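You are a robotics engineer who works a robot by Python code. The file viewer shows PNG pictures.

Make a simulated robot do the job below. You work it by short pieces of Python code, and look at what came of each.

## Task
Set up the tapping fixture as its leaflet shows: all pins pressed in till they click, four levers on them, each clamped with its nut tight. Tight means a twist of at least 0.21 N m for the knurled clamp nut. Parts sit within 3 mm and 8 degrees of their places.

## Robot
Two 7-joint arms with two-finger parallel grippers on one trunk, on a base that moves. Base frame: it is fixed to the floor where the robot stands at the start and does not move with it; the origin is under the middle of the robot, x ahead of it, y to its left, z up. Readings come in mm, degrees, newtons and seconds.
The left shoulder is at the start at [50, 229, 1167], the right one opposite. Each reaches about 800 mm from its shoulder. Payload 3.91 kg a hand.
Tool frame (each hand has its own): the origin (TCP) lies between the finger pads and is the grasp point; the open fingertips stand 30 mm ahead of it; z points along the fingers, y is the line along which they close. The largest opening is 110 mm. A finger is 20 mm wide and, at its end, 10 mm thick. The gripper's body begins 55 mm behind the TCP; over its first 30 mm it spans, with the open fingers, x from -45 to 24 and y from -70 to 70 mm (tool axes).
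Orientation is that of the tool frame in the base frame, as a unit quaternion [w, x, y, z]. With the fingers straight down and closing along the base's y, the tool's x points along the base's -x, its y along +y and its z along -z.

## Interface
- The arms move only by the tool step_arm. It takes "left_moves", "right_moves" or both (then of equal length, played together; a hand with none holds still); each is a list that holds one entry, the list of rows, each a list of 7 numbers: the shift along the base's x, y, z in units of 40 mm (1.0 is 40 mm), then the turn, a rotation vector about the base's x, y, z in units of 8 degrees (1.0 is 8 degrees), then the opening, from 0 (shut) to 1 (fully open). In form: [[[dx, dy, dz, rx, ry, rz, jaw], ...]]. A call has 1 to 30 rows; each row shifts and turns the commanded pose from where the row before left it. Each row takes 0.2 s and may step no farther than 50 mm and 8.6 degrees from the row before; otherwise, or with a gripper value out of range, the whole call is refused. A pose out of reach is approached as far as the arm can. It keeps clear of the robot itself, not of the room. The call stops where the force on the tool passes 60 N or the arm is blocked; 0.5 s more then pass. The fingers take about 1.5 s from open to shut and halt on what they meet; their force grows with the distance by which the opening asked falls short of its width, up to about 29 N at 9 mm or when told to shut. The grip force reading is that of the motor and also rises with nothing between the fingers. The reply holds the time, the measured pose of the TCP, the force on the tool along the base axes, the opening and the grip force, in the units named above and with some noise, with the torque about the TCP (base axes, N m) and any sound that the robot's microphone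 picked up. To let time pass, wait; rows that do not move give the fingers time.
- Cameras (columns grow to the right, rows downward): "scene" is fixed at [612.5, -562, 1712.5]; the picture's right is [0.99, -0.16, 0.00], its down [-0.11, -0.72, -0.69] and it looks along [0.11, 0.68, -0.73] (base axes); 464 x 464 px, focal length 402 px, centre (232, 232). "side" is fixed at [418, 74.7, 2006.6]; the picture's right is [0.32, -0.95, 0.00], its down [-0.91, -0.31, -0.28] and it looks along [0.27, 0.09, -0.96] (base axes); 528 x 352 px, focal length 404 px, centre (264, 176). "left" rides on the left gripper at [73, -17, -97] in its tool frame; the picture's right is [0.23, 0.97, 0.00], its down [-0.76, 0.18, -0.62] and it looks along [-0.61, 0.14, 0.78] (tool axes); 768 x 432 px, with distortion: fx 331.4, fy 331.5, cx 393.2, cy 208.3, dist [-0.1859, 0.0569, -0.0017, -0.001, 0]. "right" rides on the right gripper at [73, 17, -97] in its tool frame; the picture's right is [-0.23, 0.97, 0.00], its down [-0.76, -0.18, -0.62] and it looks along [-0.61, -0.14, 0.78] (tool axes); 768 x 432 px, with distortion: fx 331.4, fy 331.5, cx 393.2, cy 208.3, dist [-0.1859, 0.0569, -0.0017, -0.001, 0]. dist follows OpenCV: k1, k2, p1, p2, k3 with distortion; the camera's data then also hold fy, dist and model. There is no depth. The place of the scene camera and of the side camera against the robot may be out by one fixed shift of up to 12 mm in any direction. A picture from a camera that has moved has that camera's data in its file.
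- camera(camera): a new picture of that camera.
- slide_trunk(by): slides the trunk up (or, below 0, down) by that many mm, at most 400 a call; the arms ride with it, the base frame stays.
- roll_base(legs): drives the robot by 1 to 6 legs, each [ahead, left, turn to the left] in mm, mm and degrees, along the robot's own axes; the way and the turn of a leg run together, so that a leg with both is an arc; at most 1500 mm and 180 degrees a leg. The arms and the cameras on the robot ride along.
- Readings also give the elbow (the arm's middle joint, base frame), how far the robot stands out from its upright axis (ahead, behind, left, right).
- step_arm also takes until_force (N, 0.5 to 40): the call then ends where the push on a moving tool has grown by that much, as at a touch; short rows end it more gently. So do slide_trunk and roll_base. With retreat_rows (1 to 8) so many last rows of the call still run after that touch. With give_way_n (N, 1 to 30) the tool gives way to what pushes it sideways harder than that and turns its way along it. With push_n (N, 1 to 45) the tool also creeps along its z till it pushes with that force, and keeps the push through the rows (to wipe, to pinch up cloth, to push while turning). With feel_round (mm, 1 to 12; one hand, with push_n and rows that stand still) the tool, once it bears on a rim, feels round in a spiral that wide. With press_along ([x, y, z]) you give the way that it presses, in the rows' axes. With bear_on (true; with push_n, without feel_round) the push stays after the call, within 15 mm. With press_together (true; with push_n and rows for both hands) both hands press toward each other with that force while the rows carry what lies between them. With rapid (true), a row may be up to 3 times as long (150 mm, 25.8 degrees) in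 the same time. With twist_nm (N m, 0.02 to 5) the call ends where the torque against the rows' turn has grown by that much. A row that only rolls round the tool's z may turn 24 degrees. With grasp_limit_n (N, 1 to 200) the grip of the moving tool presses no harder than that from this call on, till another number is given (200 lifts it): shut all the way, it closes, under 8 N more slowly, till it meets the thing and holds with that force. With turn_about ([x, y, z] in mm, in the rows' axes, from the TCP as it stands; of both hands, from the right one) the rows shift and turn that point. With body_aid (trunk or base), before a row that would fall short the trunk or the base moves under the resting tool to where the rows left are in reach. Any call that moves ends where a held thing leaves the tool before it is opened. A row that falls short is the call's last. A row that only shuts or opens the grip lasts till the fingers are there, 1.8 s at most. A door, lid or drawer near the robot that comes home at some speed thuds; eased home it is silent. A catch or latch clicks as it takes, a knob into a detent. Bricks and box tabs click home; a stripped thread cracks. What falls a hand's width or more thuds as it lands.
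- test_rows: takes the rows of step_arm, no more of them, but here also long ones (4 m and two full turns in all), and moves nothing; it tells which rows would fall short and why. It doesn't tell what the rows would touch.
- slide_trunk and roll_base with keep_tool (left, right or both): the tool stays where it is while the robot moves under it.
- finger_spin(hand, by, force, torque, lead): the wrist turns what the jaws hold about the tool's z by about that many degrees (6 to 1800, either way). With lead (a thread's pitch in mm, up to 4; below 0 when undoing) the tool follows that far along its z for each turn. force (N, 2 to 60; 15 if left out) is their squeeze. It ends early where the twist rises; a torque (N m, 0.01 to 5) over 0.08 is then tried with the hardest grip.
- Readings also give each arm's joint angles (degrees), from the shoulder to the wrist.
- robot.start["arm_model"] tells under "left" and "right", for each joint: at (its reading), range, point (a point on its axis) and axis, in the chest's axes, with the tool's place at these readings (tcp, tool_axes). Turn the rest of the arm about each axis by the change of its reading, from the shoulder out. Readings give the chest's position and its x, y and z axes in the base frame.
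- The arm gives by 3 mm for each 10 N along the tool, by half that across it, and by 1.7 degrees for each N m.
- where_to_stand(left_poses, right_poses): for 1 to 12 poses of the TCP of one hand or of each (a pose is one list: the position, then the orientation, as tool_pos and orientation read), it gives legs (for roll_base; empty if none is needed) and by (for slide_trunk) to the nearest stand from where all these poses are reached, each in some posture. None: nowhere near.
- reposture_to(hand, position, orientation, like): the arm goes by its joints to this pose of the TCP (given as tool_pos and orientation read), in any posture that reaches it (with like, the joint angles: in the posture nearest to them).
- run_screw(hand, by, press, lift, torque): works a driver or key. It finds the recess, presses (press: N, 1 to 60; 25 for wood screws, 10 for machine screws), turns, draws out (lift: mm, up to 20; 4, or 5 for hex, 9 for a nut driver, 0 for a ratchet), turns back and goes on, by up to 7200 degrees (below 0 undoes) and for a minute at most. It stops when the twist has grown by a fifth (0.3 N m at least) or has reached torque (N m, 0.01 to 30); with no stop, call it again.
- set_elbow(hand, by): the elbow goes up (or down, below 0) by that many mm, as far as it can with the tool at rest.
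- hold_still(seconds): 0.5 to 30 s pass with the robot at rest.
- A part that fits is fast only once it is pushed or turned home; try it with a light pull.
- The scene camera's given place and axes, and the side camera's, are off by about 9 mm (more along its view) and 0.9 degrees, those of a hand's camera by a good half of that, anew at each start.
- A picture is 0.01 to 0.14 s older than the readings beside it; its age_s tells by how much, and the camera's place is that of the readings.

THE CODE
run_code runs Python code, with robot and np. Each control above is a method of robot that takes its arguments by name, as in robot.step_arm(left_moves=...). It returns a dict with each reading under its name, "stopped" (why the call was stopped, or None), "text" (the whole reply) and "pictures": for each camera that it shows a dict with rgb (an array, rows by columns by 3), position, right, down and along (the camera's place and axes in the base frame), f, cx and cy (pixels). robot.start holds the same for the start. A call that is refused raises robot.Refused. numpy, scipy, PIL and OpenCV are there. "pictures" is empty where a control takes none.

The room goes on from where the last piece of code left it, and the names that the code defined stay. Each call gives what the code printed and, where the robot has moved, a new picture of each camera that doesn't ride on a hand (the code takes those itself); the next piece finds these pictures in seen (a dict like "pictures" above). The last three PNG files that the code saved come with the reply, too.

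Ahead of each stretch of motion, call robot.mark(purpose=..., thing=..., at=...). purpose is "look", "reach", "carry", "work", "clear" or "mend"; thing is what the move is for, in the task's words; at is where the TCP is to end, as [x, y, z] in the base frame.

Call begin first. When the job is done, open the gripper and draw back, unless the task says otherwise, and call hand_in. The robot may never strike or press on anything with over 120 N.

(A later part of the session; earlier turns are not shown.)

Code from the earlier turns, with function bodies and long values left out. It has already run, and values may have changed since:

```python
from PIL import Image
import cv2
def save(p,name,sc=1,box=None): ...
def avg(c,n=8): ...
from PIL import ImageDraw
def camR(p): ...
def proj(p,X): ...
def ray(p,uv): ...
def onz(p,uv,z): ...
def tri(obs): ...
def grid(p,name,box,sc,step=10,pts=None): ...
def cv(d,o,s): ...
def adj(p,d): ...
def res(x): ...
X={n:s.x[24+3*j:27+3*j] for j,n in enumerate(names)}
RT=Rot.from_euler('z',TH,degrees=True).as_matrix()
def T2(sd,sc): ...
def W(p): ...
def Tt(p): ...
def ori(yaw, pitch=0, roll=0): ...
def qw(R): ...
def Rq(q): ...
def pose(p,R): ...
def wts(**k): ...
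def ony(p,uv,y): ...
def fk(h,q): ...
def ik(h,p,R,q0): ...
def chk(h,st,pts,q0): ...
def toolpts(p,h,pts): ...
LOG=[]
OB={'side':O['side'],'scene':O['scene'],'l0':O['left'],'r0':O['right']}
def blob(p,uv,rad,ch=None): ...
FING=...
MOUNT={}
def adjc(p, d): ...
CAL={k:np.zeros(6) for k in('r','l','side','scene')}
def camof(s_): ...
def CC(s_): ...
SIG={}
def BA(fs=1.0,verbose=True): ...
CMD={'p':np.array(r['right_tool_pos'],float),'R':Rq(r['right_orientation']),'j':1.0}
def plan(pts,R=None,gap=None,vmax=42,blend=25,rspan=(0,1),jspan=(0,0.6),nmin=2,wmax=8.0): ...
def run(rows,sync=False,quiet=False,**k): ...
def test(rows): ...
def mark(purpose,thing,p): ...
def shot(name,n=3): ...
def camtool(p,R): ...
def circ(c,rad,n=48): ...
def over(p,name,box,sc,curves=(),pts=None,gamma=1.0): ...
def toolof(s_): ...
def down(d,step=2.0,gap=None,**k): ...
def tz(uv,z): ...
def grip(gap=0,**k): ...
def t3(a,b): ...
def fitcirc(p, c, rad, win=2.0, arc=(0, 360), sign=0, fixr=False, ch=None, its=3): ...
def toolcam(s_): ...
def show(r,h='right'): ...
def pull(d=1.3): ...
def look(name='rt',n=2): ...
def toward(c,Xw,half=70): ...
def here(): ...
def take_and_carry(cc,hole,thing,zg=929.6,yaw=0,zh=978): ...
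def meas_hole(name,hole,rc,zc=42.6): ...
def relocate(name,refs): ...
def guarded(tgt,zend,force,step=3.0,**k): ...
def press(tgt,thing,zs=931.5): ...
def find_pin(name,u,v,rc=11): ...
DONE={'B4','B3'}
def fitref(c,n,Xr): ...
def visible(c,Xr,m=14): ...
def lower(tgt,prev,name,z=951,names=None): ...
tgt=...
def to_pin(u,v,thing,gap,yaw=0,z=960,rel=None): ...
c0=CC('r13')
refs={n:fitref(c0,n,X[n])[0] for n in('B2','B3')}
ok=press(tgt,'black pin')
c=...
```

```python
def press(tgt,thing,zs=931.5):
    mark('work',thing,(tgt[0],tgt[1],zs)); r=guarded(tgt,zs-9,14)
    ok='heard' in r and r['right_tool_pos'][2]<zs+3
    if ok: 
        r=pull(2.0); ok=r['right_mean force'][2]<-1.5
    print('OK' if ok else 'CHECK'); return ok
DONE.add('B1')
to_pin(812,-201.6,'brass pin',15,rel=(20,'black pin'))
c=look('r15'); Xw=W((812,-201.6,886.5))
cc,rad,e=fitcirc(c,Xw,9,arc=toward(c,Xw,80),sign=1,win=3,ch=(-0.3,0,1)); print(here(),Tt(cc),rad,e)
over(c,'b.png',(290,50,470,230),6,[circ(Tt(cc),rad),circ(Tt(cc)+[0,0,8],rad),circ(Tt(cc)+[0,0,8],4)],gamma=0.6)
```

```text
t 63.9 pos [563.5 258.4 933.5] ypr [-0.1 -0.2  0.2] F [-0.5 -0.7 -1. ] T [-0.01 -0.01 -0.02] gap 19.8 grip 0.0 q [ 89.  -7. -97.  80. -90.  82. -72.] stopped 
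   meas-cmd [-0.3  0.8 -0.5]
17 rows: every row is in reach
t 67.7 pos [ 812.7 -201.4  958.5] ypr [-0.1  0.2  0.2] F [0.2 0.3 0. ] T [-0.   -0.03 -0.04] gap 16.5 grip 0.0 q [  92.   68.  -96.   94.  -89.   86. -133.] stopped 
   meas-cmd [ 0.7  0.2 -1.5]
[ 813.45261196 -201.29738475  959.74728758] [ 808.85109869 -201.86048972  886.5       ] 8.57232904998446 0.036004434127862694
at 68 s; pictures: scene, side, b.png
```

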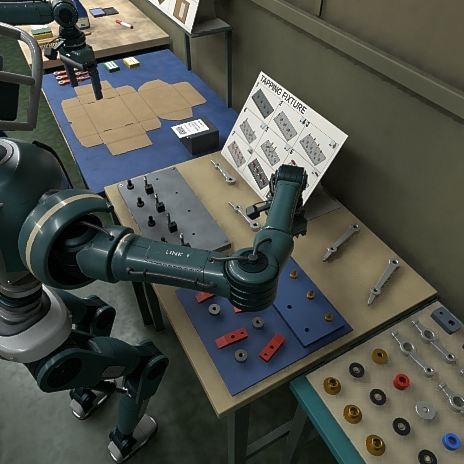

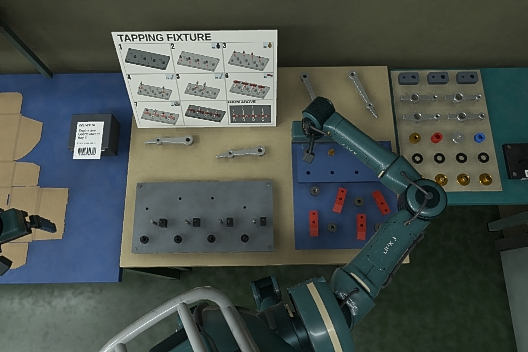

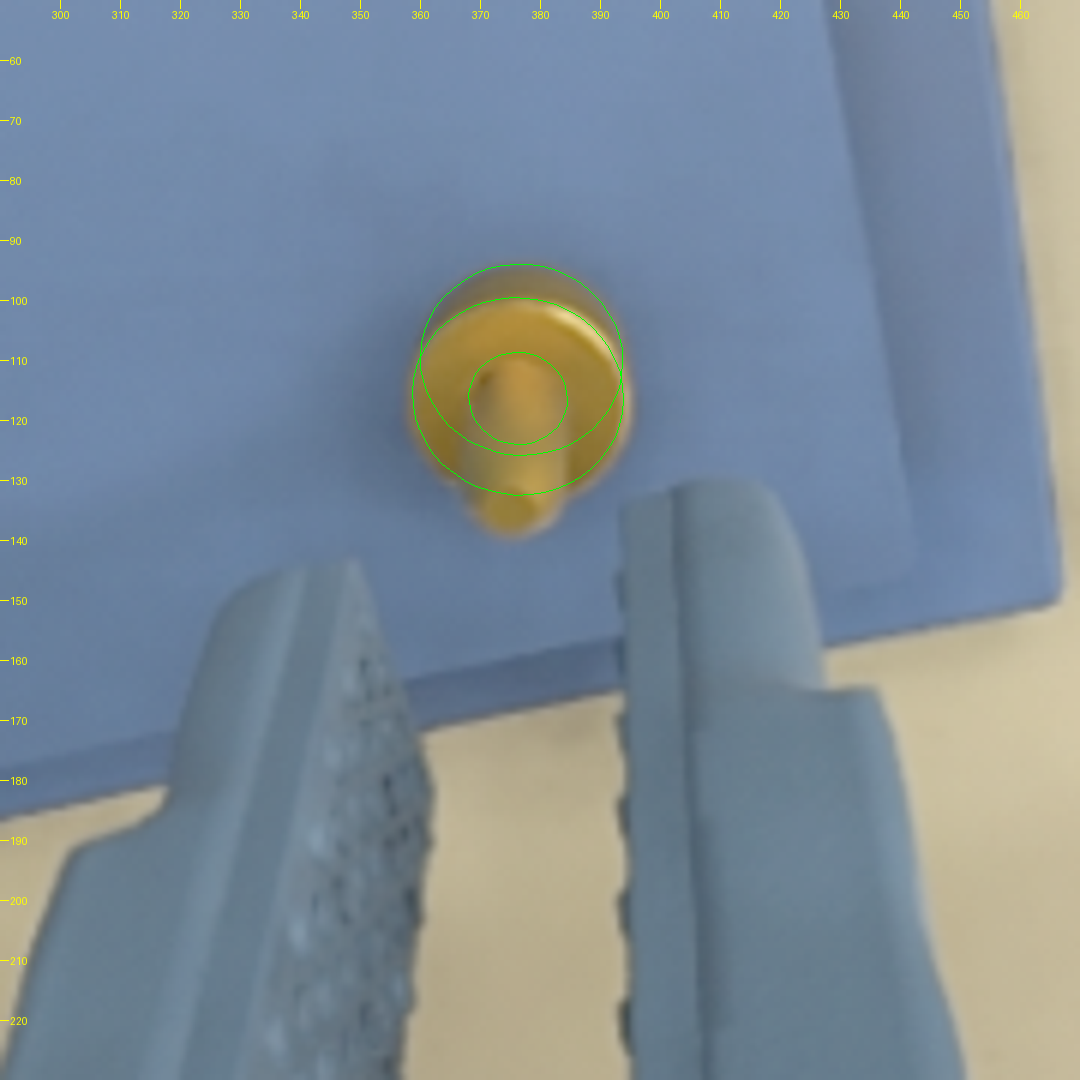

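```python
cc=W((809.8,-201.8,886.5))
take_and_carry(cc,'S4','brass pin',zh=972); tgt=meas_hole('r16','S4',9)
grid(CC('r16'),'b.png',(0,0,768,330),2,20,pts=proj(CC('r16'),[X[n] for n in X if n[0] in 'BSUP']))
```

```text
t 68.8 pos [ 808.1 -199.6  928.5] ypr [-0.1  0.1  0.1] F [-0.7  1.   2.8] T [ 0.    0.06 -0.03] gap 16.4 grip 0.1 q [  89.   68.  -97.   95.  -91.   82. -132.] stopped 
   meas-cmd [-2.   1.7 -1.1]
t 69.5 pos [ 810.4 -201.4  928.1] ypr [-0.2  0.2  0. ] F [ 0.2 -1.1  3.3] T [-0.07  0.01 -0.04] gap 6.5 grip 29.2 q [  89.   68.  -97.   94.  -91.   82. -132.] stopped 
   meas-cmd [ 0.3 -0.1 -1.5]
11 rows: every row is in reach
t 72.1 pos [648.5 -17.  970. ] ypr [-0.1  0.3  0.1] F [-0.6  0.2 -1.5] T [ 0.   -0.02 -0.01] gap 6.5 grip 28.9 q [ 93.  48. -95. 122. -90.  86. -85.] stopped 
   meas-cmd [-2.5  0.9 -2. ]
tool [649.7 -16.9 971.3] hole [651.9 -19.2 888.9] 4.07 0.06 pin [-1.35 -0.47 42.6 ] 0.04 tgt [650.6 -18.7 888.9]
at 72 s; pictures: scene, side, a.png, b.png
```

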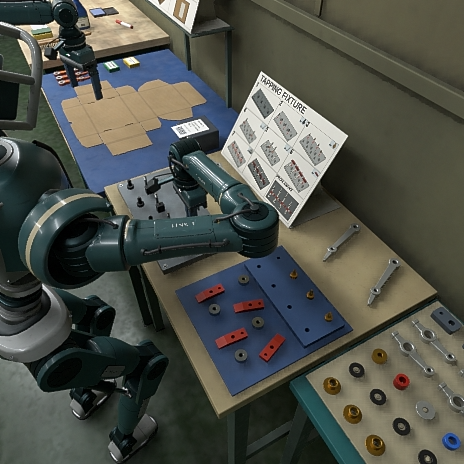

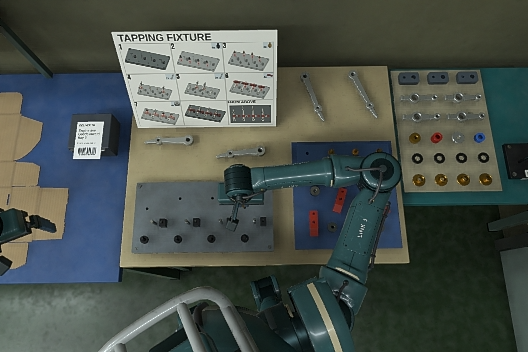

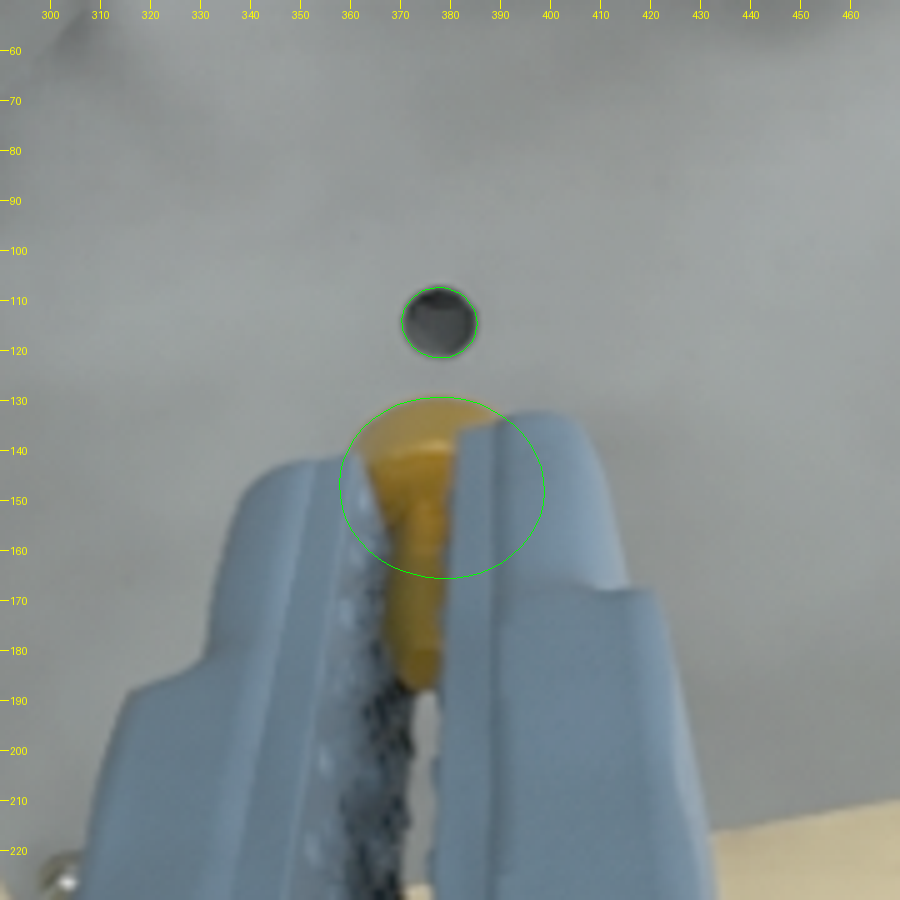

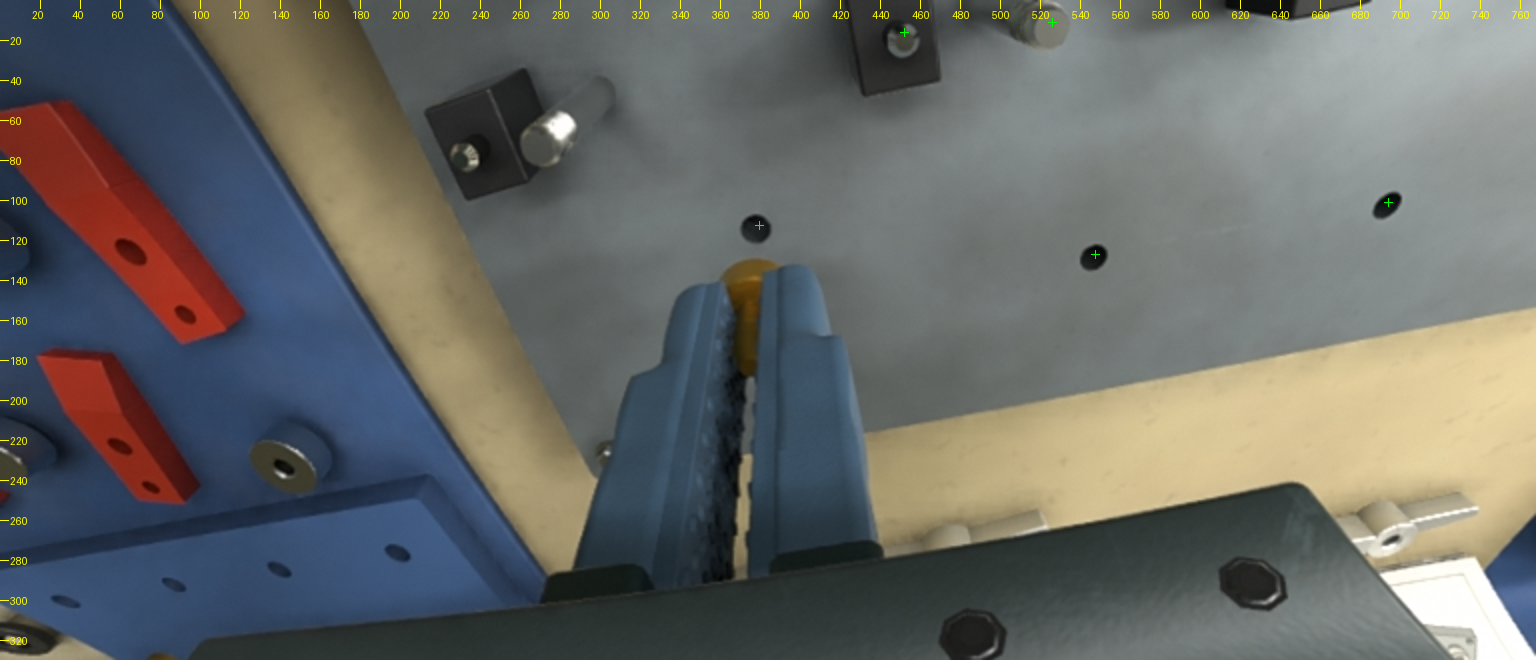

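```python
c=CC('r16'); OB['r16']=cv(dict(U4=(540,146),P4=(464,158),U3=(1046,30),P3=(903,42),C1m=(130,251),C1e=(185,315),C2m=(119,446),C2e=(151,487),N1=(283,467)),(0,0),2)
for n in('S4','S3','S2'): OB['r16'][n]=tuple(proj(c,fitref(c,n,X[n])[0])[0])
lower(tgt,'r16','r17',z=948); ok=press(tgt,'brass pin')
if ok:
    DONE.add('S4')
    to_pin(811,-271.8,'brass pin',16); cc=find_pin('r18',811,-271.8,8.8)
    take_and_carry(cc,'S3','brass pin',zh=972); tgt=meas_hole('r19','S3',9)
```

```text
t 73.2 pos [649.7 -19.  947.5] ypr [-0.1  0.2  0. ] F [ 0.2 -0.3 -0.2] T [ 0.03  0.03 -0.01] gap 6.5 grip 29.4 q [ 90.  48. -97. 122. -93.  84. -86.] stopped 
   meas-cmd [-0.9 -0.3 -0.5]
   S2 [ 1.13 -0.98  0.  ] 0.04
   S3 [ 1.39 -1.23  0.  ] 0.05
   off [ 1.18 -1.2 ]
t 75.5 pos [648.9 -18.7 931.6] ypr [-0.1  0.2  0. ] F [0.3 0.4 0.8] T [-0.   -0.03 -0.02] gap 6.5 grip 29.0 q [ 88.  48. -98. 121. -95.  83. -85.] stopped stopped in row 9 (right hand): the force on the tool changed by as much as was asked; the 
   extra {'heard': 'snap'}
   meas-cmd [-1.7  0.   9.1]
t 76.2 pos [648.9 -18.6 931.6] ypr [-0.2  0.1  0.1] F [ 2.1 -0.3 -5.3] T [-0.   -0.09  0.07] gap 6.5 grip 28.7 q [ 88.  48. -98. 122. -96.  83. -85.] stopped 
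   meas-cmd [-1.7  0.1 -2. ]
OK
t 77.2 pos [648.9 -18.5 931.8] ypr [-0.1  0.2  0. ] F [0.  0.1 0.2] T [0.01 0.02 0.02] gap 15.4 grip 0.0 q [ 88.  48. -98. 121. -95.  83. -85.] stopped 
   meas-cmd [-1.7  0.3 -1.8]
12 rows: every row is in reach
t 80.1 pos [ 810.8 -271.8  958.7] ypr [-0.1  0.2  0. ] F [-0.4  0.3 -0.2] T [ 0.03 -0.03  0.  ] gap 15.4 grip 0.1 q [  90.   76.  -94.   93.  -90.   86. -143.] stopped 
   meas-cmd [-0.2 -0.  -1.3]
tool [ 811.2 -271.4  958.9] pin [ 811.2 -272.2  886.5] 0.06
t 81.2 pos [ 809.2 -272.4  931.3] ypr [-0.1  0.2  0. ] F [-0.2  0.1 -0.6] T [-0.04  0.01 -0.02] gap 15.4 grip 0.1 q [  87.   76.  -95.   92.  -91.   82. -143.] stopped 
   meas-cmd [-2.4 -0.7  1.7]
t 81.7 pos [ 809.3 -272.6  931.2] ypr [-0.1  0.2  0. ] F [0.1 0.3 0. ] T [-0.01  0.    0.01] gap 6.5 grip 28.9 q [  87.   76.  -95.   92.  -91.   82. -143.] stopped 
   meas-cmd [-2.3 -0.8  1.6]
14 rows: every row is in reach
t 85.0 pos [674.7  74.1 973.2] ypr [-0.1  0.2  0. ] F [0.4 0.3 0.3] T [-0.01  0.01 -0.01] gap 6.5 grip 28.8 q [ 92.  31. -94. 104. -89.  87. -86.] stopped 
   meas-cmd [-4.5  0.   1.2]
tool [675.9  74.6 972.4] hole [679.4  73.7 888.9] 4.0 0.03 pin [ 0.1  -0.38 42.6 ] 0.06 tgt [679.5  74.1 888.9]
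at 85 s; pictures: scene, side, b.png, a.png
```

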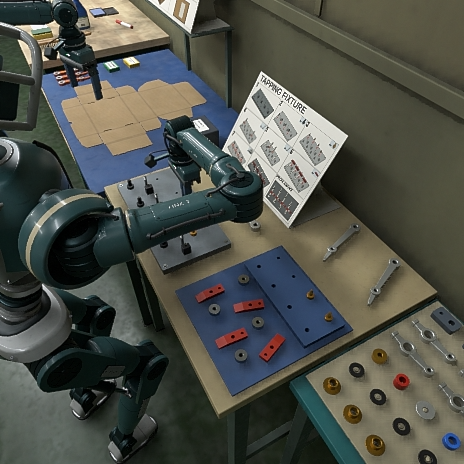

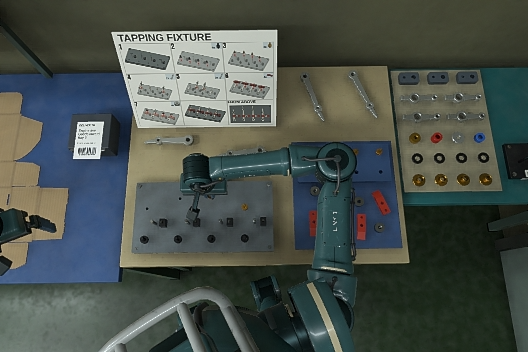

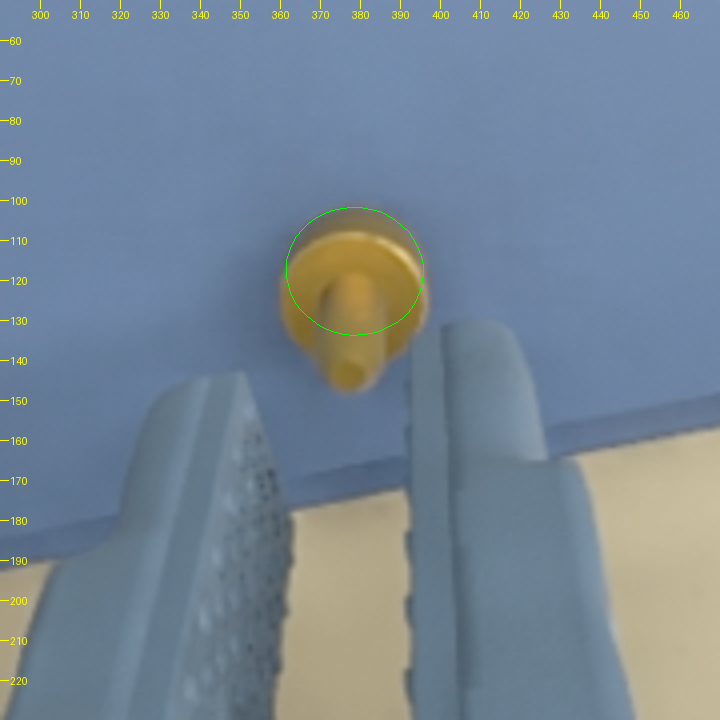

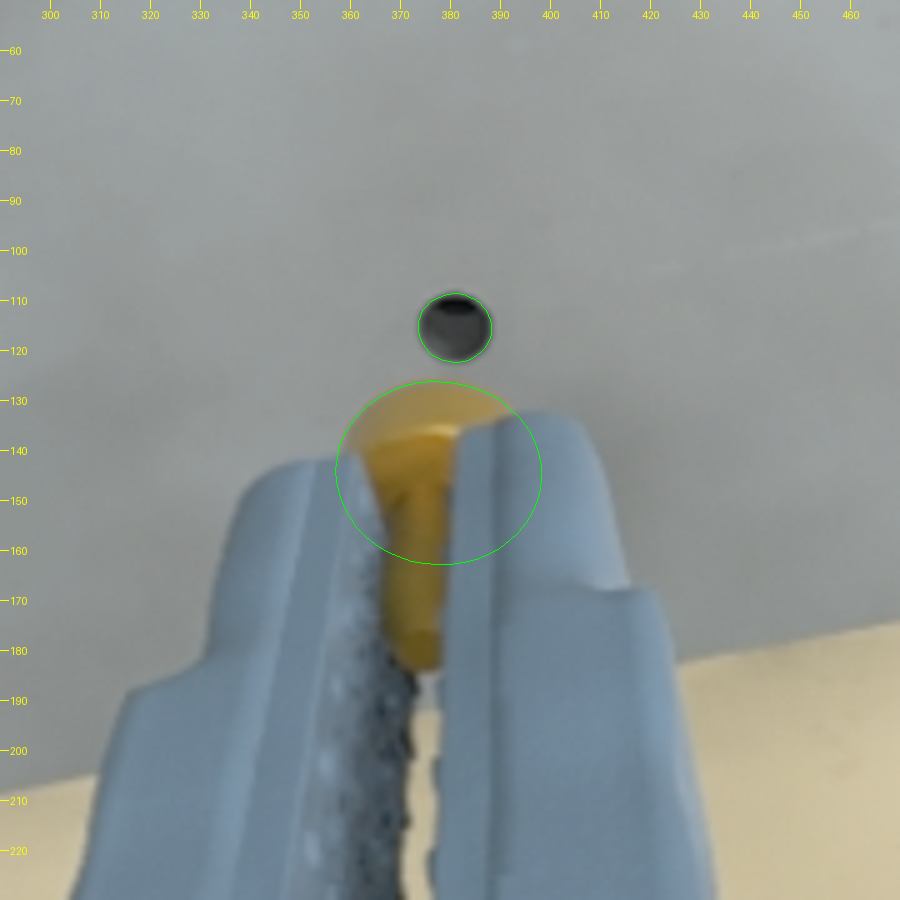

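```python
tgt[0]-=0.5
lower(tgt,'r19','r20',z=949); ok=press(tgt,'brass pin')
if ok:
    DONE.add('S3')
    to_pin(811,-342,'brass pin',16); cc=find_pin('r21',811,-342,8.8)
    take_and_carry(cc,'S2','brass pin',zh=972,zg=929); tgt=meas_hole('r22','S2',9)
```

```text
t 86.0 pos [678.8  73.3 950.2] ypr [-0.1  0.2  0. ] F [ 0.8  0.  -0.6] T [0.02 0.   0.03] gap 6.5 grip 28.6 q [ 90.  31. -95. 103. -91.  85. -86.] stopped 
   meas-cmd [-0.3 -0.8  1.2]
   S2 [ 0.66 -0.28  0.  ] 0.03
   S4 [1.08 0.26 0.  ] 0.05
   off [ 0.89 -0.32]
t 88.4 pos [678.7  75.1 931.7] ypr [0.1 0.1 0. ] F [-2.   0.5  0.7] T [0.03 0.04 0.  ] gap 6.5 grip 29.7 q [ 88.  30. -96. 103. -93.  84. -87.] stopped stopped in row 9 (right hand): the force on the tool changed by as much as was asked; the 
   extra {'heard': 'snap'}
   meas-cmd [-0.4  1.   9.2]
t 89.1 pos [678.8  75.1 931.7] ypr [0.  0.3 0.2] F [-2.1  1.9 -2.2] T [ 0.09  0.04 -0.02] gap 6.5 grip 28.1 q [ 88.  31. -96. 103. -93.  84. -87.] stopped 
   meas-cmd [-0.3  1.  -2. ]
OK
t 89.7 pos [678.5  74.7 933.7] ypr [ 0.  -0.   0.2] F [-0.6  0.8 -0.8] T [-0.01 -0.03  0.05] gap 15.6 grip 0.1 q [ 88.  30. -96. 103. -93.  84. -86.] stopped 
   meas-cmd [-0.5  0.7  0. ]
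15 rows: every row is in reach
t 93.1 pos [ 810.7 -344.1  959.8] ypr [0.  0.1 0.1] F [ 0.   0.4 -0.8] T [ 0.02 -0.03  0.  ] gap 15.6 grip 0.0 q [  88.   83.  -91.   88.  -90.   87. -154.] stopped 
   meas-cmd [-0.3 -2.1 -0.2]
tool [ 810.5 -343.   960. ] pin [ 810.1 -342.2  886.5] 0.05
t 94.1 pos [ 812.  -341.3  928.6] ypr [ 0.  -0.   0.1] F [ 0.5 -0.4  0.1] T [-0.03 -0.01  0.01] gap 15.6 grip 0.4 q [  84.   82.  -92.   87.  -90.   82. -154.] stopped 
   meas-cmd [ 1.6  0.4 -0.4]
t 95.0 pos [ 811.6 -341.7  928.6] ypr [ 0.  -0.   0.1] F [-0.1 -0.2  0.4] T [0.   0.   0.03] gap 6.9 grip 28.4 q [  84.   82.  -92.   87.  -90.   82. -154.] stopped 
   meas-cmd [ 1.3 -0.  -0.4]
17 rows: every row is in reach
t 98.9 pos [680.9 166.2 970.2] ypr [ 0.  -0.   0.2] F [ 0.2  0.2 -0.9] T [-0.03 -0.01  0.02] gap 6.9 grip 29.3 q [ 92.  14. -93.  85. -88.  88. -87.] stopped 
   meas-cmd [ 1.8 -0.2 -1.8]
tool [680.5 166.8 971.1] hole [678.1 165.7 888.9] 4.08 0.03 pin [ 1.32 -0.53 42.6 ] 0.03 tgt [679.4 166.2 888.9]
at 99 s; pictures: scene, side, b.png, a.png
```

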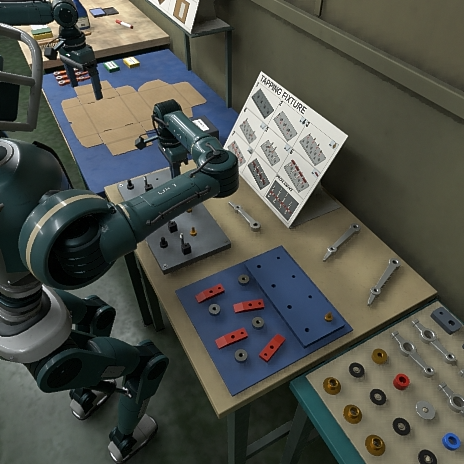

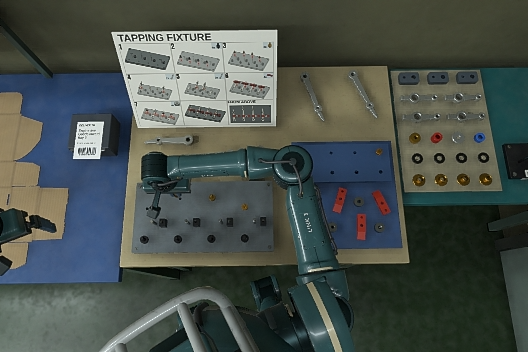

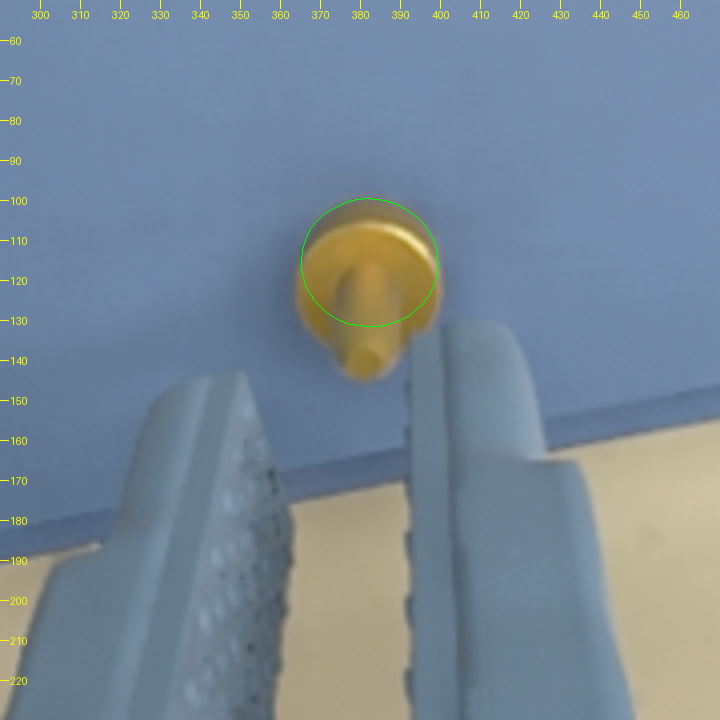

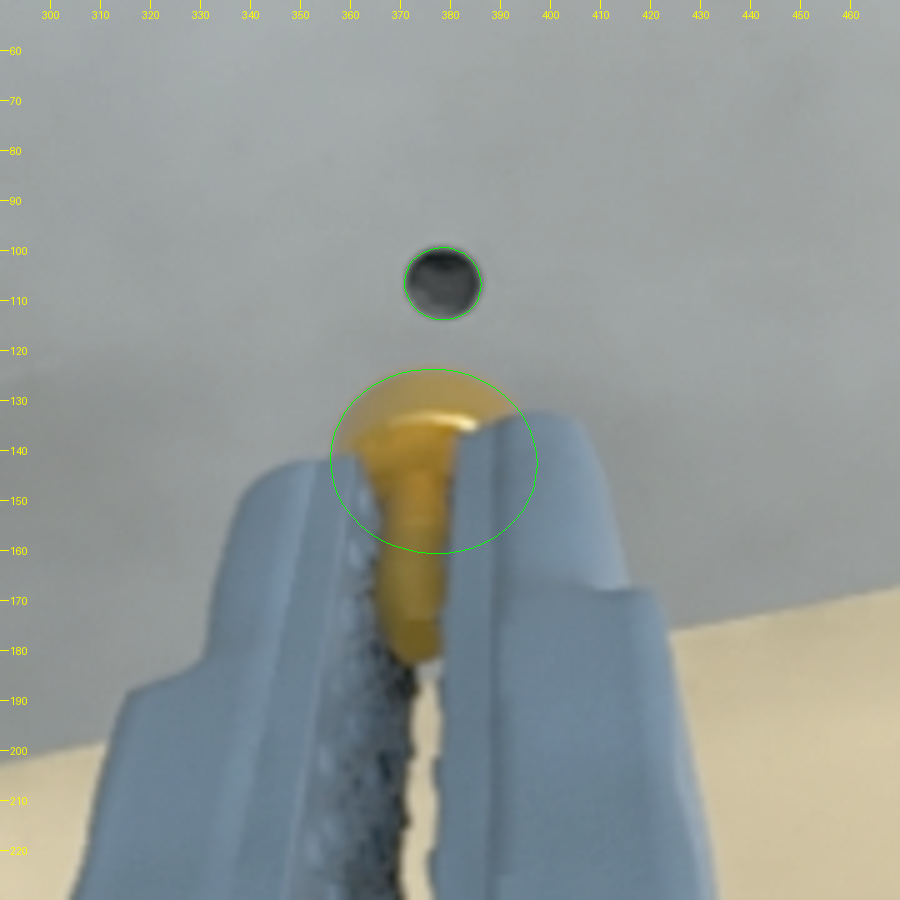

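```python
lower(tgt,'r22','r23',z=948); ok=press(tgt,'brass pin')
if ok:
    DONE.add('S2')
    to_pin(811,-412.3,'brass pin',16,yaw=-30); cc=find_pin('r24',811,-412.3,8.8)
    take_and_carry(cc,'S1','brass pin',zh=974,zg=929,yaw=-60); tgt=meas_hole('r25','S1',9)
    grid(CC('r25'),'c.png',(0,0,768,330),2,20,pts=proj(CC('r25'),[X[n] for n in X if n[0] in 'BSUPL']))
```

```text
t 99.8 pos [678.6 165.7 946.1] ypr [ 0.  -0.   0.1] F [ 0.4 -0.6 -0.4] T [-0.02  0.02  0.05] gap 6.9 grip 29.1 q [ 89.  14. -94.  86. -90.  85. -87.] stopped 
   meas-cmd [-0.8 -0.5 -1.9]
   S1 [-0.44 -0.14  0.  ] 0.02
   S3 [-0.3  -0.19  0.  ] 0.08
   S4 [-0.11 -0.24  0.  ] 0.09
   off [-0.61 -0.08]
t 102.4 pos [678.7 166.4 932.4] ypr [-0.2 -0.1 -0.4] F [-1.3 -3.1  0.8] T [-0.08  0.05 -0.01] gap 6.9 grip 28.8 q [ 88.  13. -95.  84. -91.  84. -87.] stopped stopped in row 9 (right hand): the force on the tool changed by as much as was asked; the 
   extra {'heard': 'snap'}
   meas-cmd [-0.7  0.1  9.9]
t 103.0 pos [678.6 166.5 932.4] ypr [-0.1 -0.  -0.5] F [ 0.3 -2.8 -0.9] T [-0.1   0.01  0.04] gap 6.9 grip 29.2 q [ 88.  13. -95.  84. -92.  84. -87.] stopped 
   meas-cmd [-0.8  0.3 -2. ]
CHECK
at 103 s; pictures: scene, side
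```

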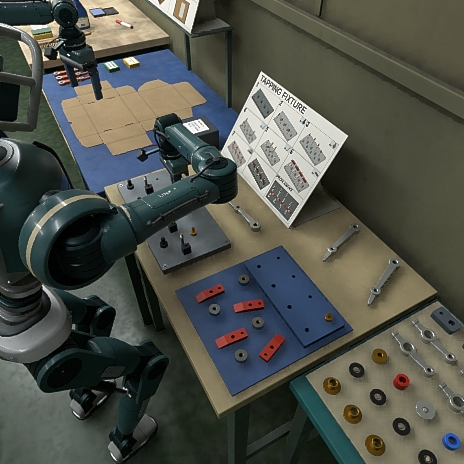

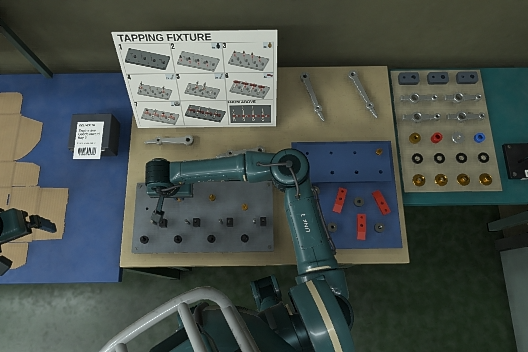

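```python
r=pull(1.3); ok=r['right_mean force'][2]<-1.5
if ok:
    DONE.add('S2')
    to_pin(811,-412.3,'brass pin',16,yaw=-30); cc=find_pin('r24',811,-412.3,8.8)
    take_and_carry(cc,'S1','brass pin',zh=974,zg=929,yaw=-60); tgt=meas_hole('r25','S1',9)
    grid(CC('r25'),'c.png',(0,0,768,330),2,20,pts=proj(CC('r25'),[X[n] for n in X if n[0] in 'BSUPL']))
```

```text
t 103.7 pos [678.6 166.3 932.4] ypr [-0.1  0.  -0.1] F [-0.  -0.6 -4.8] T [-0.05  0.03  0.01] gap 6.9 grip 29.2 q [ 88.  13. -95.  85. -92.  84. -87.] stopped 
   meas-cmd [-0.8  0.  -3.3]
t 104.7 pos [678.7 166.4 932.6] ypr [-0.1 -0.1 -0. ] F [-0.4 -0.3 -0.3] T [ 0.01 -0.01 -0.03] gap 15.5 grip 0.1 q [ 88.  13. -95.  85. -92.  84. -87.] stopped 
   meas-cmd [-0.7  0.1 -3.1]
19 rows: every row is in reach
t 109.0 pos [ 811.2 -410.9  957.4] ypr [-30.    0.1   0. ] F [0.  0.4 0. ] T [-0.01  0.   -0.01] gap 15.5 grip 0.0 q [  87.   86.  -90.   80.  -90.   88. -136.] stopped 
   meas-cmd [ 0.2  1.4 -2.6]
tool [ 811.7 -411.3  958.4] pin [ 809.6 -412.9  886.5] 0.05
t 109.8 pos [ 809.8 -412.5  927.7] ypr [-30.    0.1   0. ] F [1.1 0.1 1.9] T [-0.02 -0.05  0.  ] gap 15.5 grip 0.1 q [  84.   86.  -92.   80.  -89.   82. -136.] stopped 
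   meas-cmd [-0.3  0.1 -1.3]
t 110.3 pos [ 809.7 -412.3  927.7] ypr [-30.    0.1   0. ] F [0.1 0.1 0.7] T [-0.03 -0.03 -0.03] gap 6.9 grip 28.8 q [  84.   86.  -92.   80.  -89.   82. -136.] stopped 
   meas-cmd [-0.4  0.4 -1.3]
21 rows: every row is in reach
t 114.9 pos [651.8 259.1 971.5] ypr [-60.4   0.   -0. ] F [-0.1  0.4 -0.8] T [-0.02  0.03  0.01] gap 6.9 grip 29.1 q [ 92.  -5. -93.  66. -87.  88. -28.] stopped 
   meas-cmd [ 0.9  0.6 -2.5]
tool [651.2 259.6 972.2] hole [648.2 256.7 888.9] 4.06 0.04 pin [-0.62 -0.5  42.6 ] 0.03 tgt [648.3 257.5 888.9]
at 115 s; pictures: scene, side, b.png, a.png, c.png
```

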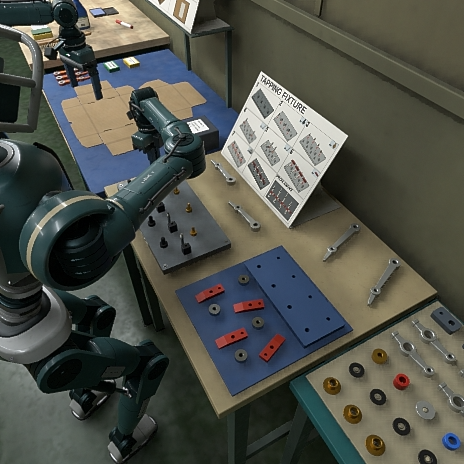

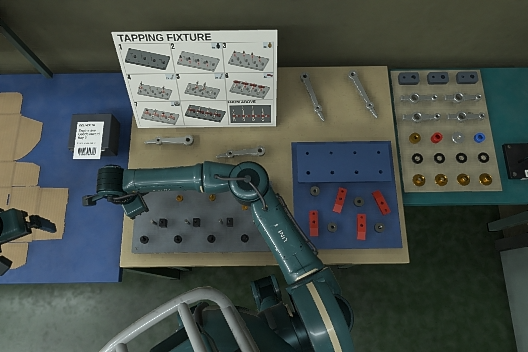

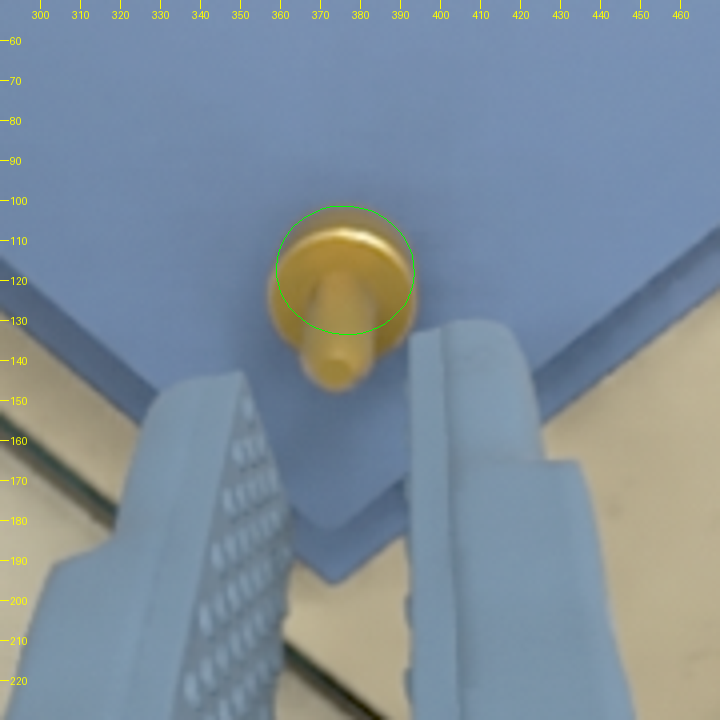

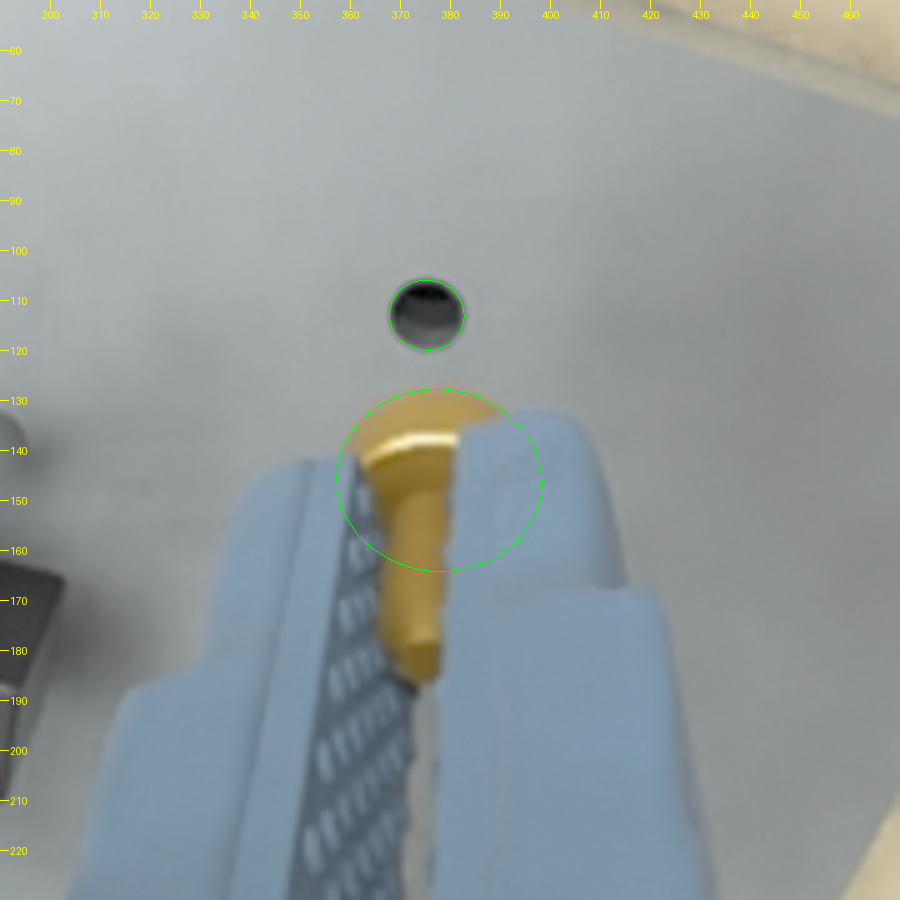

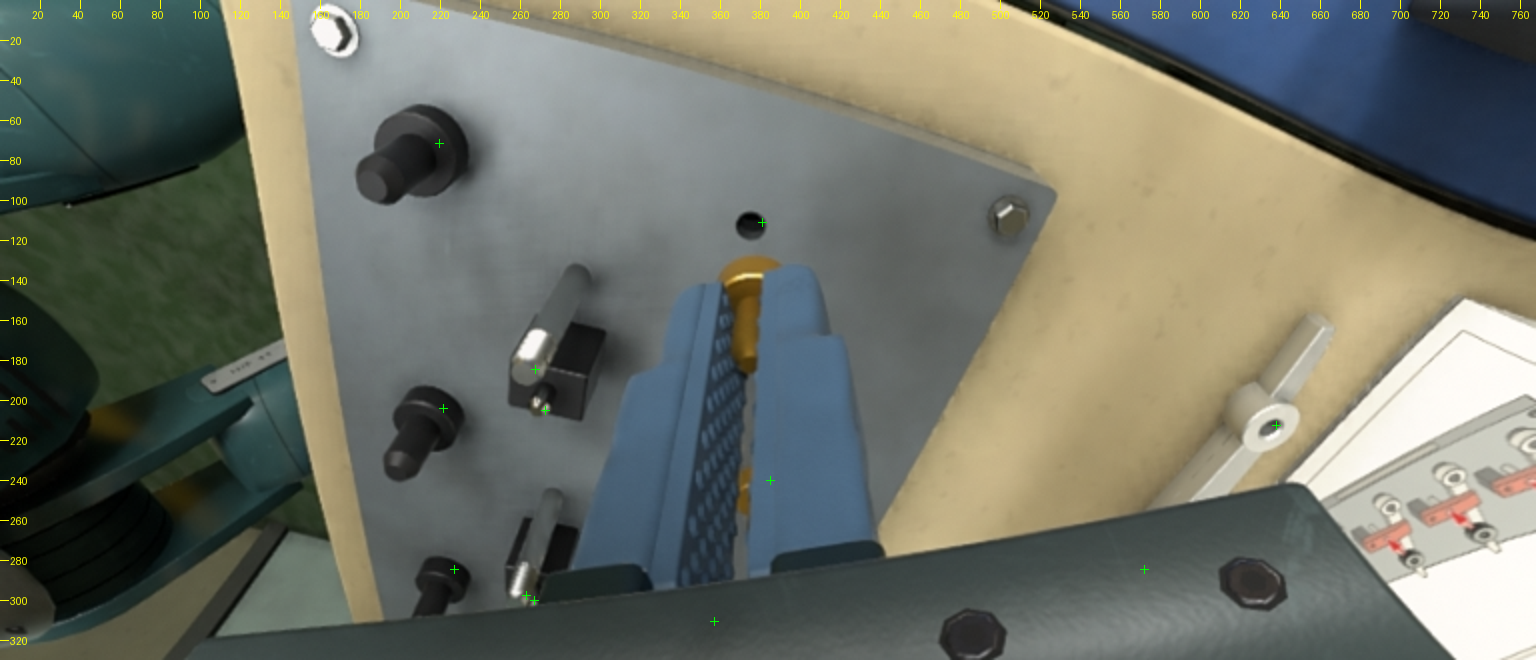

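```python
lower(tgt,'r25','r26',z=948); ok=press(tgt,'brass pin')
```

```text
t 116.0 pos [647.8 256.9 946.3] ypr [-60.4   0.   -0. ] F [-1.2  0.7 -0.9] T [ 0.03  0.01 -0.03] gap 6.9 grip 28.9 q [ 89.  -4. -94.  67. -89.  86. -27.] stopped 
   meas-cmd [-0.5 -0.6 -1.7]
   B1 [-1.   -0.48  0.  ] 0.03
   B2 [-1.1 -0.4  0. ] 0.1
   off [-1.28 -0.83]
t 118.5 pos [649.  257.7 931.6] ypr [-60.4  -0.2   0. ] F [ 1.5 -1.5  0.6] T [-0.03 -0.04  0.01] gap 6.9 grip 28.7 q [ 88.  -5. -95.  66. -90.  84. -28.] stopped stopped in row 9 (right hand): the force on the tool changed by as much as was asked; the 
   extra {'heard': 'snap'}
   meas-cmd [0.7 0.3 9.1]
t 119.2 pos [649.2 257.9 931.6] ypr [-60.4  -0.1  -0.4] F [ 1.4 -2.8 -2.9] T [-0.07 -0.04 -0.04] gap 6.9 grip 29.4 q [ 88.  -5. -96.  66. -90.  85. -28.] stopped 
   meas-cmd [ 0.8  0.4 -2. ]
OK
at 119 s; pictures: scene, side
```

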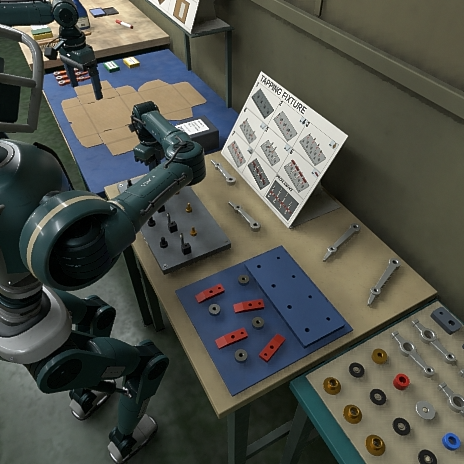

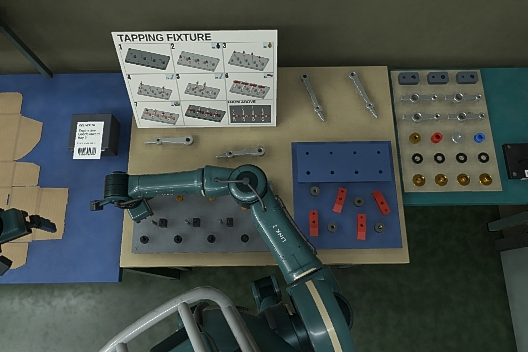

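```python
DONE.add('S1'); ALL=set(DONE)
state={'r7':{'B4'},'r10':{'B4','B3'},'r13':{'B4','B3','B2'},'r19':{'B1','B2','B3','B4','S4'},'r22':{'B1','B2','B3','B4','S4','S3'},'r25':ALL-{'S1'},'r26':ALL-{'S1'}}
own={'r7':'B3','r10':'B2','r13':'B1','r19':'S3','r22':'S2','r25':'S1','r26':None}
for s_,dn in state.items():
    DONE=dn; c=CC(s_); OB[s_]={}
    for n in ALL:
        if visible(c,X[n]) or n==own[s_]:
            cc,rad,e=fitref(c,n,X[n]+(W((-2.5,-1.7,0)) if s_ in('r25','r26') else 0))
            if e<0.12: OB[s_][n]=tuple(proj(c,cc)[0]); SIG[(s_,n)]=0.5 if n in dn else 0.25
    print(s_,list(OB[s_]))
DONE=ALL
OB['r25'].update(cv(dict(U1=(528,370),P1=(541,405),FL=(1009,218),L1s=(1270,429)),(0,0),2))
FING0={k:list(v) for k,v in FING.items()}
FING={k:[((a[0],np.sign(a[1])*(abs(a[1])*1.02+0.75),30),b) for a,b in v] for k,v in FING0.items()}
Xold=dict(X); CALold=dict(CAL)
import time; t0=time.time(); BA(1.0); print(time.time()-t0)
for n in sorted(X): print(n,np.round(Tt(X[n]),1),end='; ')
print(adjc(MOUNT['r'],CAL['r'])['position'])
for s_ in('r5','r7','r10','r13'): print(fitcirc(toolcam(s_),(2,0,38),11,arc=(-40,60),sign=1,win=2.5))
```

```text
r7 ['B4', 'S1', 'B2', 'S2', 'B1', 'B3']
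r10 ['B4', 'S1', 'B2', 'S4', 'B1', 'B3']
r13 ['S3', 'B2', 'B1', 'B3']
r19 ['S3', 'S4', 'S2']
r22 ['S3', 'S1', 'S4', 'S2']
r25 ['S1', 'B2', 'B1']
r26 ['B2', 'B1']
rms 0.553342289187506
[[ 5.51  0.14  7.49  0.04  0.35 -0.03]
 [ 5.91 -6.61 -6.39 -0.17 -0.2   0.26]
 [-2.24  0.87 -8.39 -0.32 -0.19 -0.35]
 [-5.35 15.87 -2.25  0.46 -0.25 -0.13]]
sd r [0.21 0.25 0.45 0.08 0.06 0.06]
{'l0': [0.1, 0.94, 0.66, -0.0, -0.05, 0.01], 'r0': [0.18, -0.55, -0.16, -0.09, -0.04, -0.08], 'r1': [-0.65, 0.33, -0.36, 0.12, 0.12, -0.05], 'l1': [0.09, 0.16, -0.13, 0.01, 0.03, 0.03], 'r2': [0.1, -0.56, -0.19, -0.06, -0.01, -0.0], 'r3': [0.18, 0.65, 0.08, 0.04, -0.03, 0.06], 'r5': [-0.74, 0.42, -0.12, -0.14, 0.01, 0.07], 'r16': [-0.51, 0.08, -1.82, 0.04, 0.06, -0.02], 'r7': [0.1, -0.42, 0.84, -0.01, 0.01, 0.02], 'r10': [-0.16, -0.3, 0.43, 0.01, 0.02, 0.01], 'r13': [-0.12, 0.17, 0.32, -0.01, -0.0, 0.03], 'r19': [0.66, 0.13, 0.37, 0.02, -0.04, -0.02], 'r22': [-0.0, -0.07, -0.28, -0.02, 0.0, -0.03], 'r25': [1.0, -0.73, 0.16, -0.03, -0.04, 0.02], 'r26': [-0.09, -0.14, -0.38, 0.03, 0.01, -0.0]}
side []
scene [('L1s', [0.9, -1.0])]
l0 [('P3', [0.9, -0.6])]
r0 [('C4m', [-0.5, 1.4]), ('C4e', [0.9, 0.7]), ('L2s', [0.4, 0.8])]
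r1 [('U1', [-0.8, -0.1])]
l1 []
r2 [('K1t', [0.5, 0.8]), ('L2b', [-0.3, -0.7])]
r3 []
r5 []
r16 []
r7 []
r10 []
r13 []
r19 []
r22 []
r25 []
r26 []
fing [[-0.5, -0.8], [0.1, 0.6], [0.5, 0.2], [1.1, -0.5], [-0.1, -0.5], [-0.4, 0.2], [-0.8, -0.5], [-0.2, 1.0]]
fing [[-0.1, 0.1], [0.0, -1.6], [-0.3, -0.5], [-0.6, 0.9]]
9.258806705474854
B1 [560.4 259.1 893. ]; B2 [560.4 167.1 893. ]; B3 [560.5  74.9 893. ]; B4 [560.6 -17.3 893. ]; C1e [ 628.5 -211.3  888. ]; C1m [ 605.1 -210.6  888.4]; C2e [ 692.6 -297.   888.3]; C2m [ 670.7 -290.   888.2]; C3e [ 616.7 -346.3  888.3]; C3m [ 593.7 -344.4  888.1]; C4e [ 635.2 -417.4  887.1]; C4m [ 656.6 -408.3  887.5]; FL [714.6 282.9 893.7]; FR [714.2 -85.1 895.1]; G1 [ 812.6 -202.6  892.2]; G1t [ 809.5 -200.8  917.7]; G2 [ 812.6 -272.7  892.7]; G2t [ 810.  -271.   917.5]; G3 [ 812.2 -343.6  893.2]; G3t [ 809.5 -340.8  917.5]; G4 [ 812.9 -413.6  891.6]; G4t [ 809.2 -411.5  917.7]; K1 [ 752.6 -203.1  892.9]; K1t [ 749.2 -200.6  920.3]; K2 [ 752.4 -273.3  893.1]; K2t [ 748.7 -270.5  920.5]; K3 [ 752.8 -343.   891.7]; K3t [ 749.  -340.5  920.5]; K4 [ 752.9 -413.2  891.4]; K4t [ 749.1 -411.4  920.4]; L1b [857.6 152.9 887.1]; L1s [857.5 241.5 887.5]; L2b [820.6 -62.3 887.6]; L2s [813.5  26.2 886.1]; L3b [1067.6 -205.9  885.7]; L3s [ 957.1 -240.   884.9]; L4b [1071.3 -356.6  885.5]; L4s [ 964.9 -400.7  884.8]; N1 [ 693.4 -218.   892.5]; N2 [ 661.2 -341.9  892. ]; N3 [ 588.7 -261.4  892.6]; N4 [ 586.3 -393.4  892.3]; NL [536.4 282.8 894. ]; NR [536.3 -85.6 894. ]; P1 [604.6 208.4 925. ]; P2 [604.  115.8 926.5]; P3 [604.7  23.8 925.9]; P4 [604.7 -68.3 925.8]; S1 [648.4 259.2 893. ]; S2 [676.6 167.2 893. ]; S3 [676.8  75.  893. ]; S4 [648.8 -17.1 893. ]; U1 [604.5 231.3 940.3]; U2 [604.5 139.1 940.4]; U3 [604.7  46.7 940.6]; U4 [604.3 -44.7 941.5]; [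 67.10776317  21.30012844 -91.2283458 ]
(array([ 2.82219984,  0.30005699, 38.        ]), np.float64(10.922456248058353), 0.025215458172970884)
(array([ 4.31250083,  0.2261208 , 38.        ]), np.float64(11.098005497917203), 0.03330331651791418)
(array([ 2.78826397,  0.45937173, 38.        ]), np.float64(10.818978364522007), 0.03146915347399393)
(array([ 3.1921284 ,  0.38332226, 38.        ]), np.float64(10.883323018986676), 0.031805091457398404)
at 119 s; pictures: none, as the robot has not moved
```

```python
def ortho(c,ctr,z,hw,hh,sc,ang=0):
    # top view on plane z; picture right = direction ang (table frame), up = left of it
    a=np.radians(ang); ex=np.array([np.cos(a),np.sin(a),0]); ey=np.array([-np.sin(a),np.cos(a),0])
    xs=(np.arange(int(2*hw*sc))+.5)/sc-hw; ys=hh-(np.arange(int(2*hh*sc))+.5)/sc
    G=np.array([ctr[0],ctr[1],z])+xs[None,:,None]*ex+ys[:,None,None]*ey
    uv=proj(c,G.reshape(-1,3)@RT.T).reshape(len(ys),len(xs),2).astype(np.float32)-.5
    im=Image.fromarray(cv2.remap(c['rgb'],uv[...,0],uv[...,1],cv2.INTER_CUBIC)); d=ImageDraw.Draw(im)
    for x in range(-int(hw//10)*10,int(hw),10): d.line([((x+hw)*sc,0),((x+hw)*sc,8)],fill='red'); d.text(((x+hw)*sc-6,9),str(x),fill='red')
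    for y in range(-int(hh//10)*10,int(hh),10): d.line([(0,(hh-y)*sc),(8,(hh-y)*sc)],fill='red'); d.text((10,(hh-y)*sc-5),str(y),fill='red')
    return im
m=Tt((X['L2b']+X['L2s'])/2); ortho(CC('r2'),m,887,100,30,7,94.6).save('a.png')
h=here(); mark('clear','brass pin',(h[0],h[1],1000)); grip(18)
run(plan([(h[0],h[1],985),(h[0]+30,h[1]-15,1005)],ori(-75),gap=36,jspan=(0.4,1),rspan=(0.3,1)))
mark('reach','short lever',(857.5,216,906))
r=robot.roll_base(legs=[[63,-52,5]]); show(r); print(r['robot x, y, heading'],Tt(r['chest position']),Tt(r['left_tool_pos']))
CMD['p']=np.array(r['right_tool_pos'],float); CMD['R']=Rq(r['right_orientation'])
c=look('r27'); grid(c,'c.png',(0,0,768,330),2,20,pts=proj(c,[X[n] for n in X if n[0] in 'BSUPL']))
```

```text
t 120.2 pos [648.9 258.  931.7] ypr [-60.4  -0.1  -0.4] F [ 0.1  0.  -0.1] T [-0.02  0.03  0.  ] gap 17.7 grip 0.0 q [ 88.  -5. -96.  66. -90.  85. -28.] stopped 
   meas-cmd [ 0.5  0.5 -1.9]
t 121.8 pos [ 679.2  243.3 1004.7] ypr [-75.5  -0.2   0.2] F [-0.   0.9 -0.3] T [0.   0.   0.02] gap 36.1 grip 0.0 q [ 95.  -2. -91.  65. -86.  91. -17.] stopped 
   meas-cmd [ 0.9  0.8 -0.3]
t 123.2 pos [ 736.1  256.5 1004.6] ypr [-70.6   0.   -0. ] F [ 0.9  0.4 -0.3] T [-0.01  0.04  0.02] gap 36.1 grip 0.1 q [ 95.  -2. -91.  65. -85.  91. -17.] stopped 
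[309.3, 90.2, 45.6] [ 318.99054677  -20.80483285 1162.9       ] [ 577.09930152  445.88398287 1158.6       ]
at 123 s; pictures: scene, side, a.png, c.png
```

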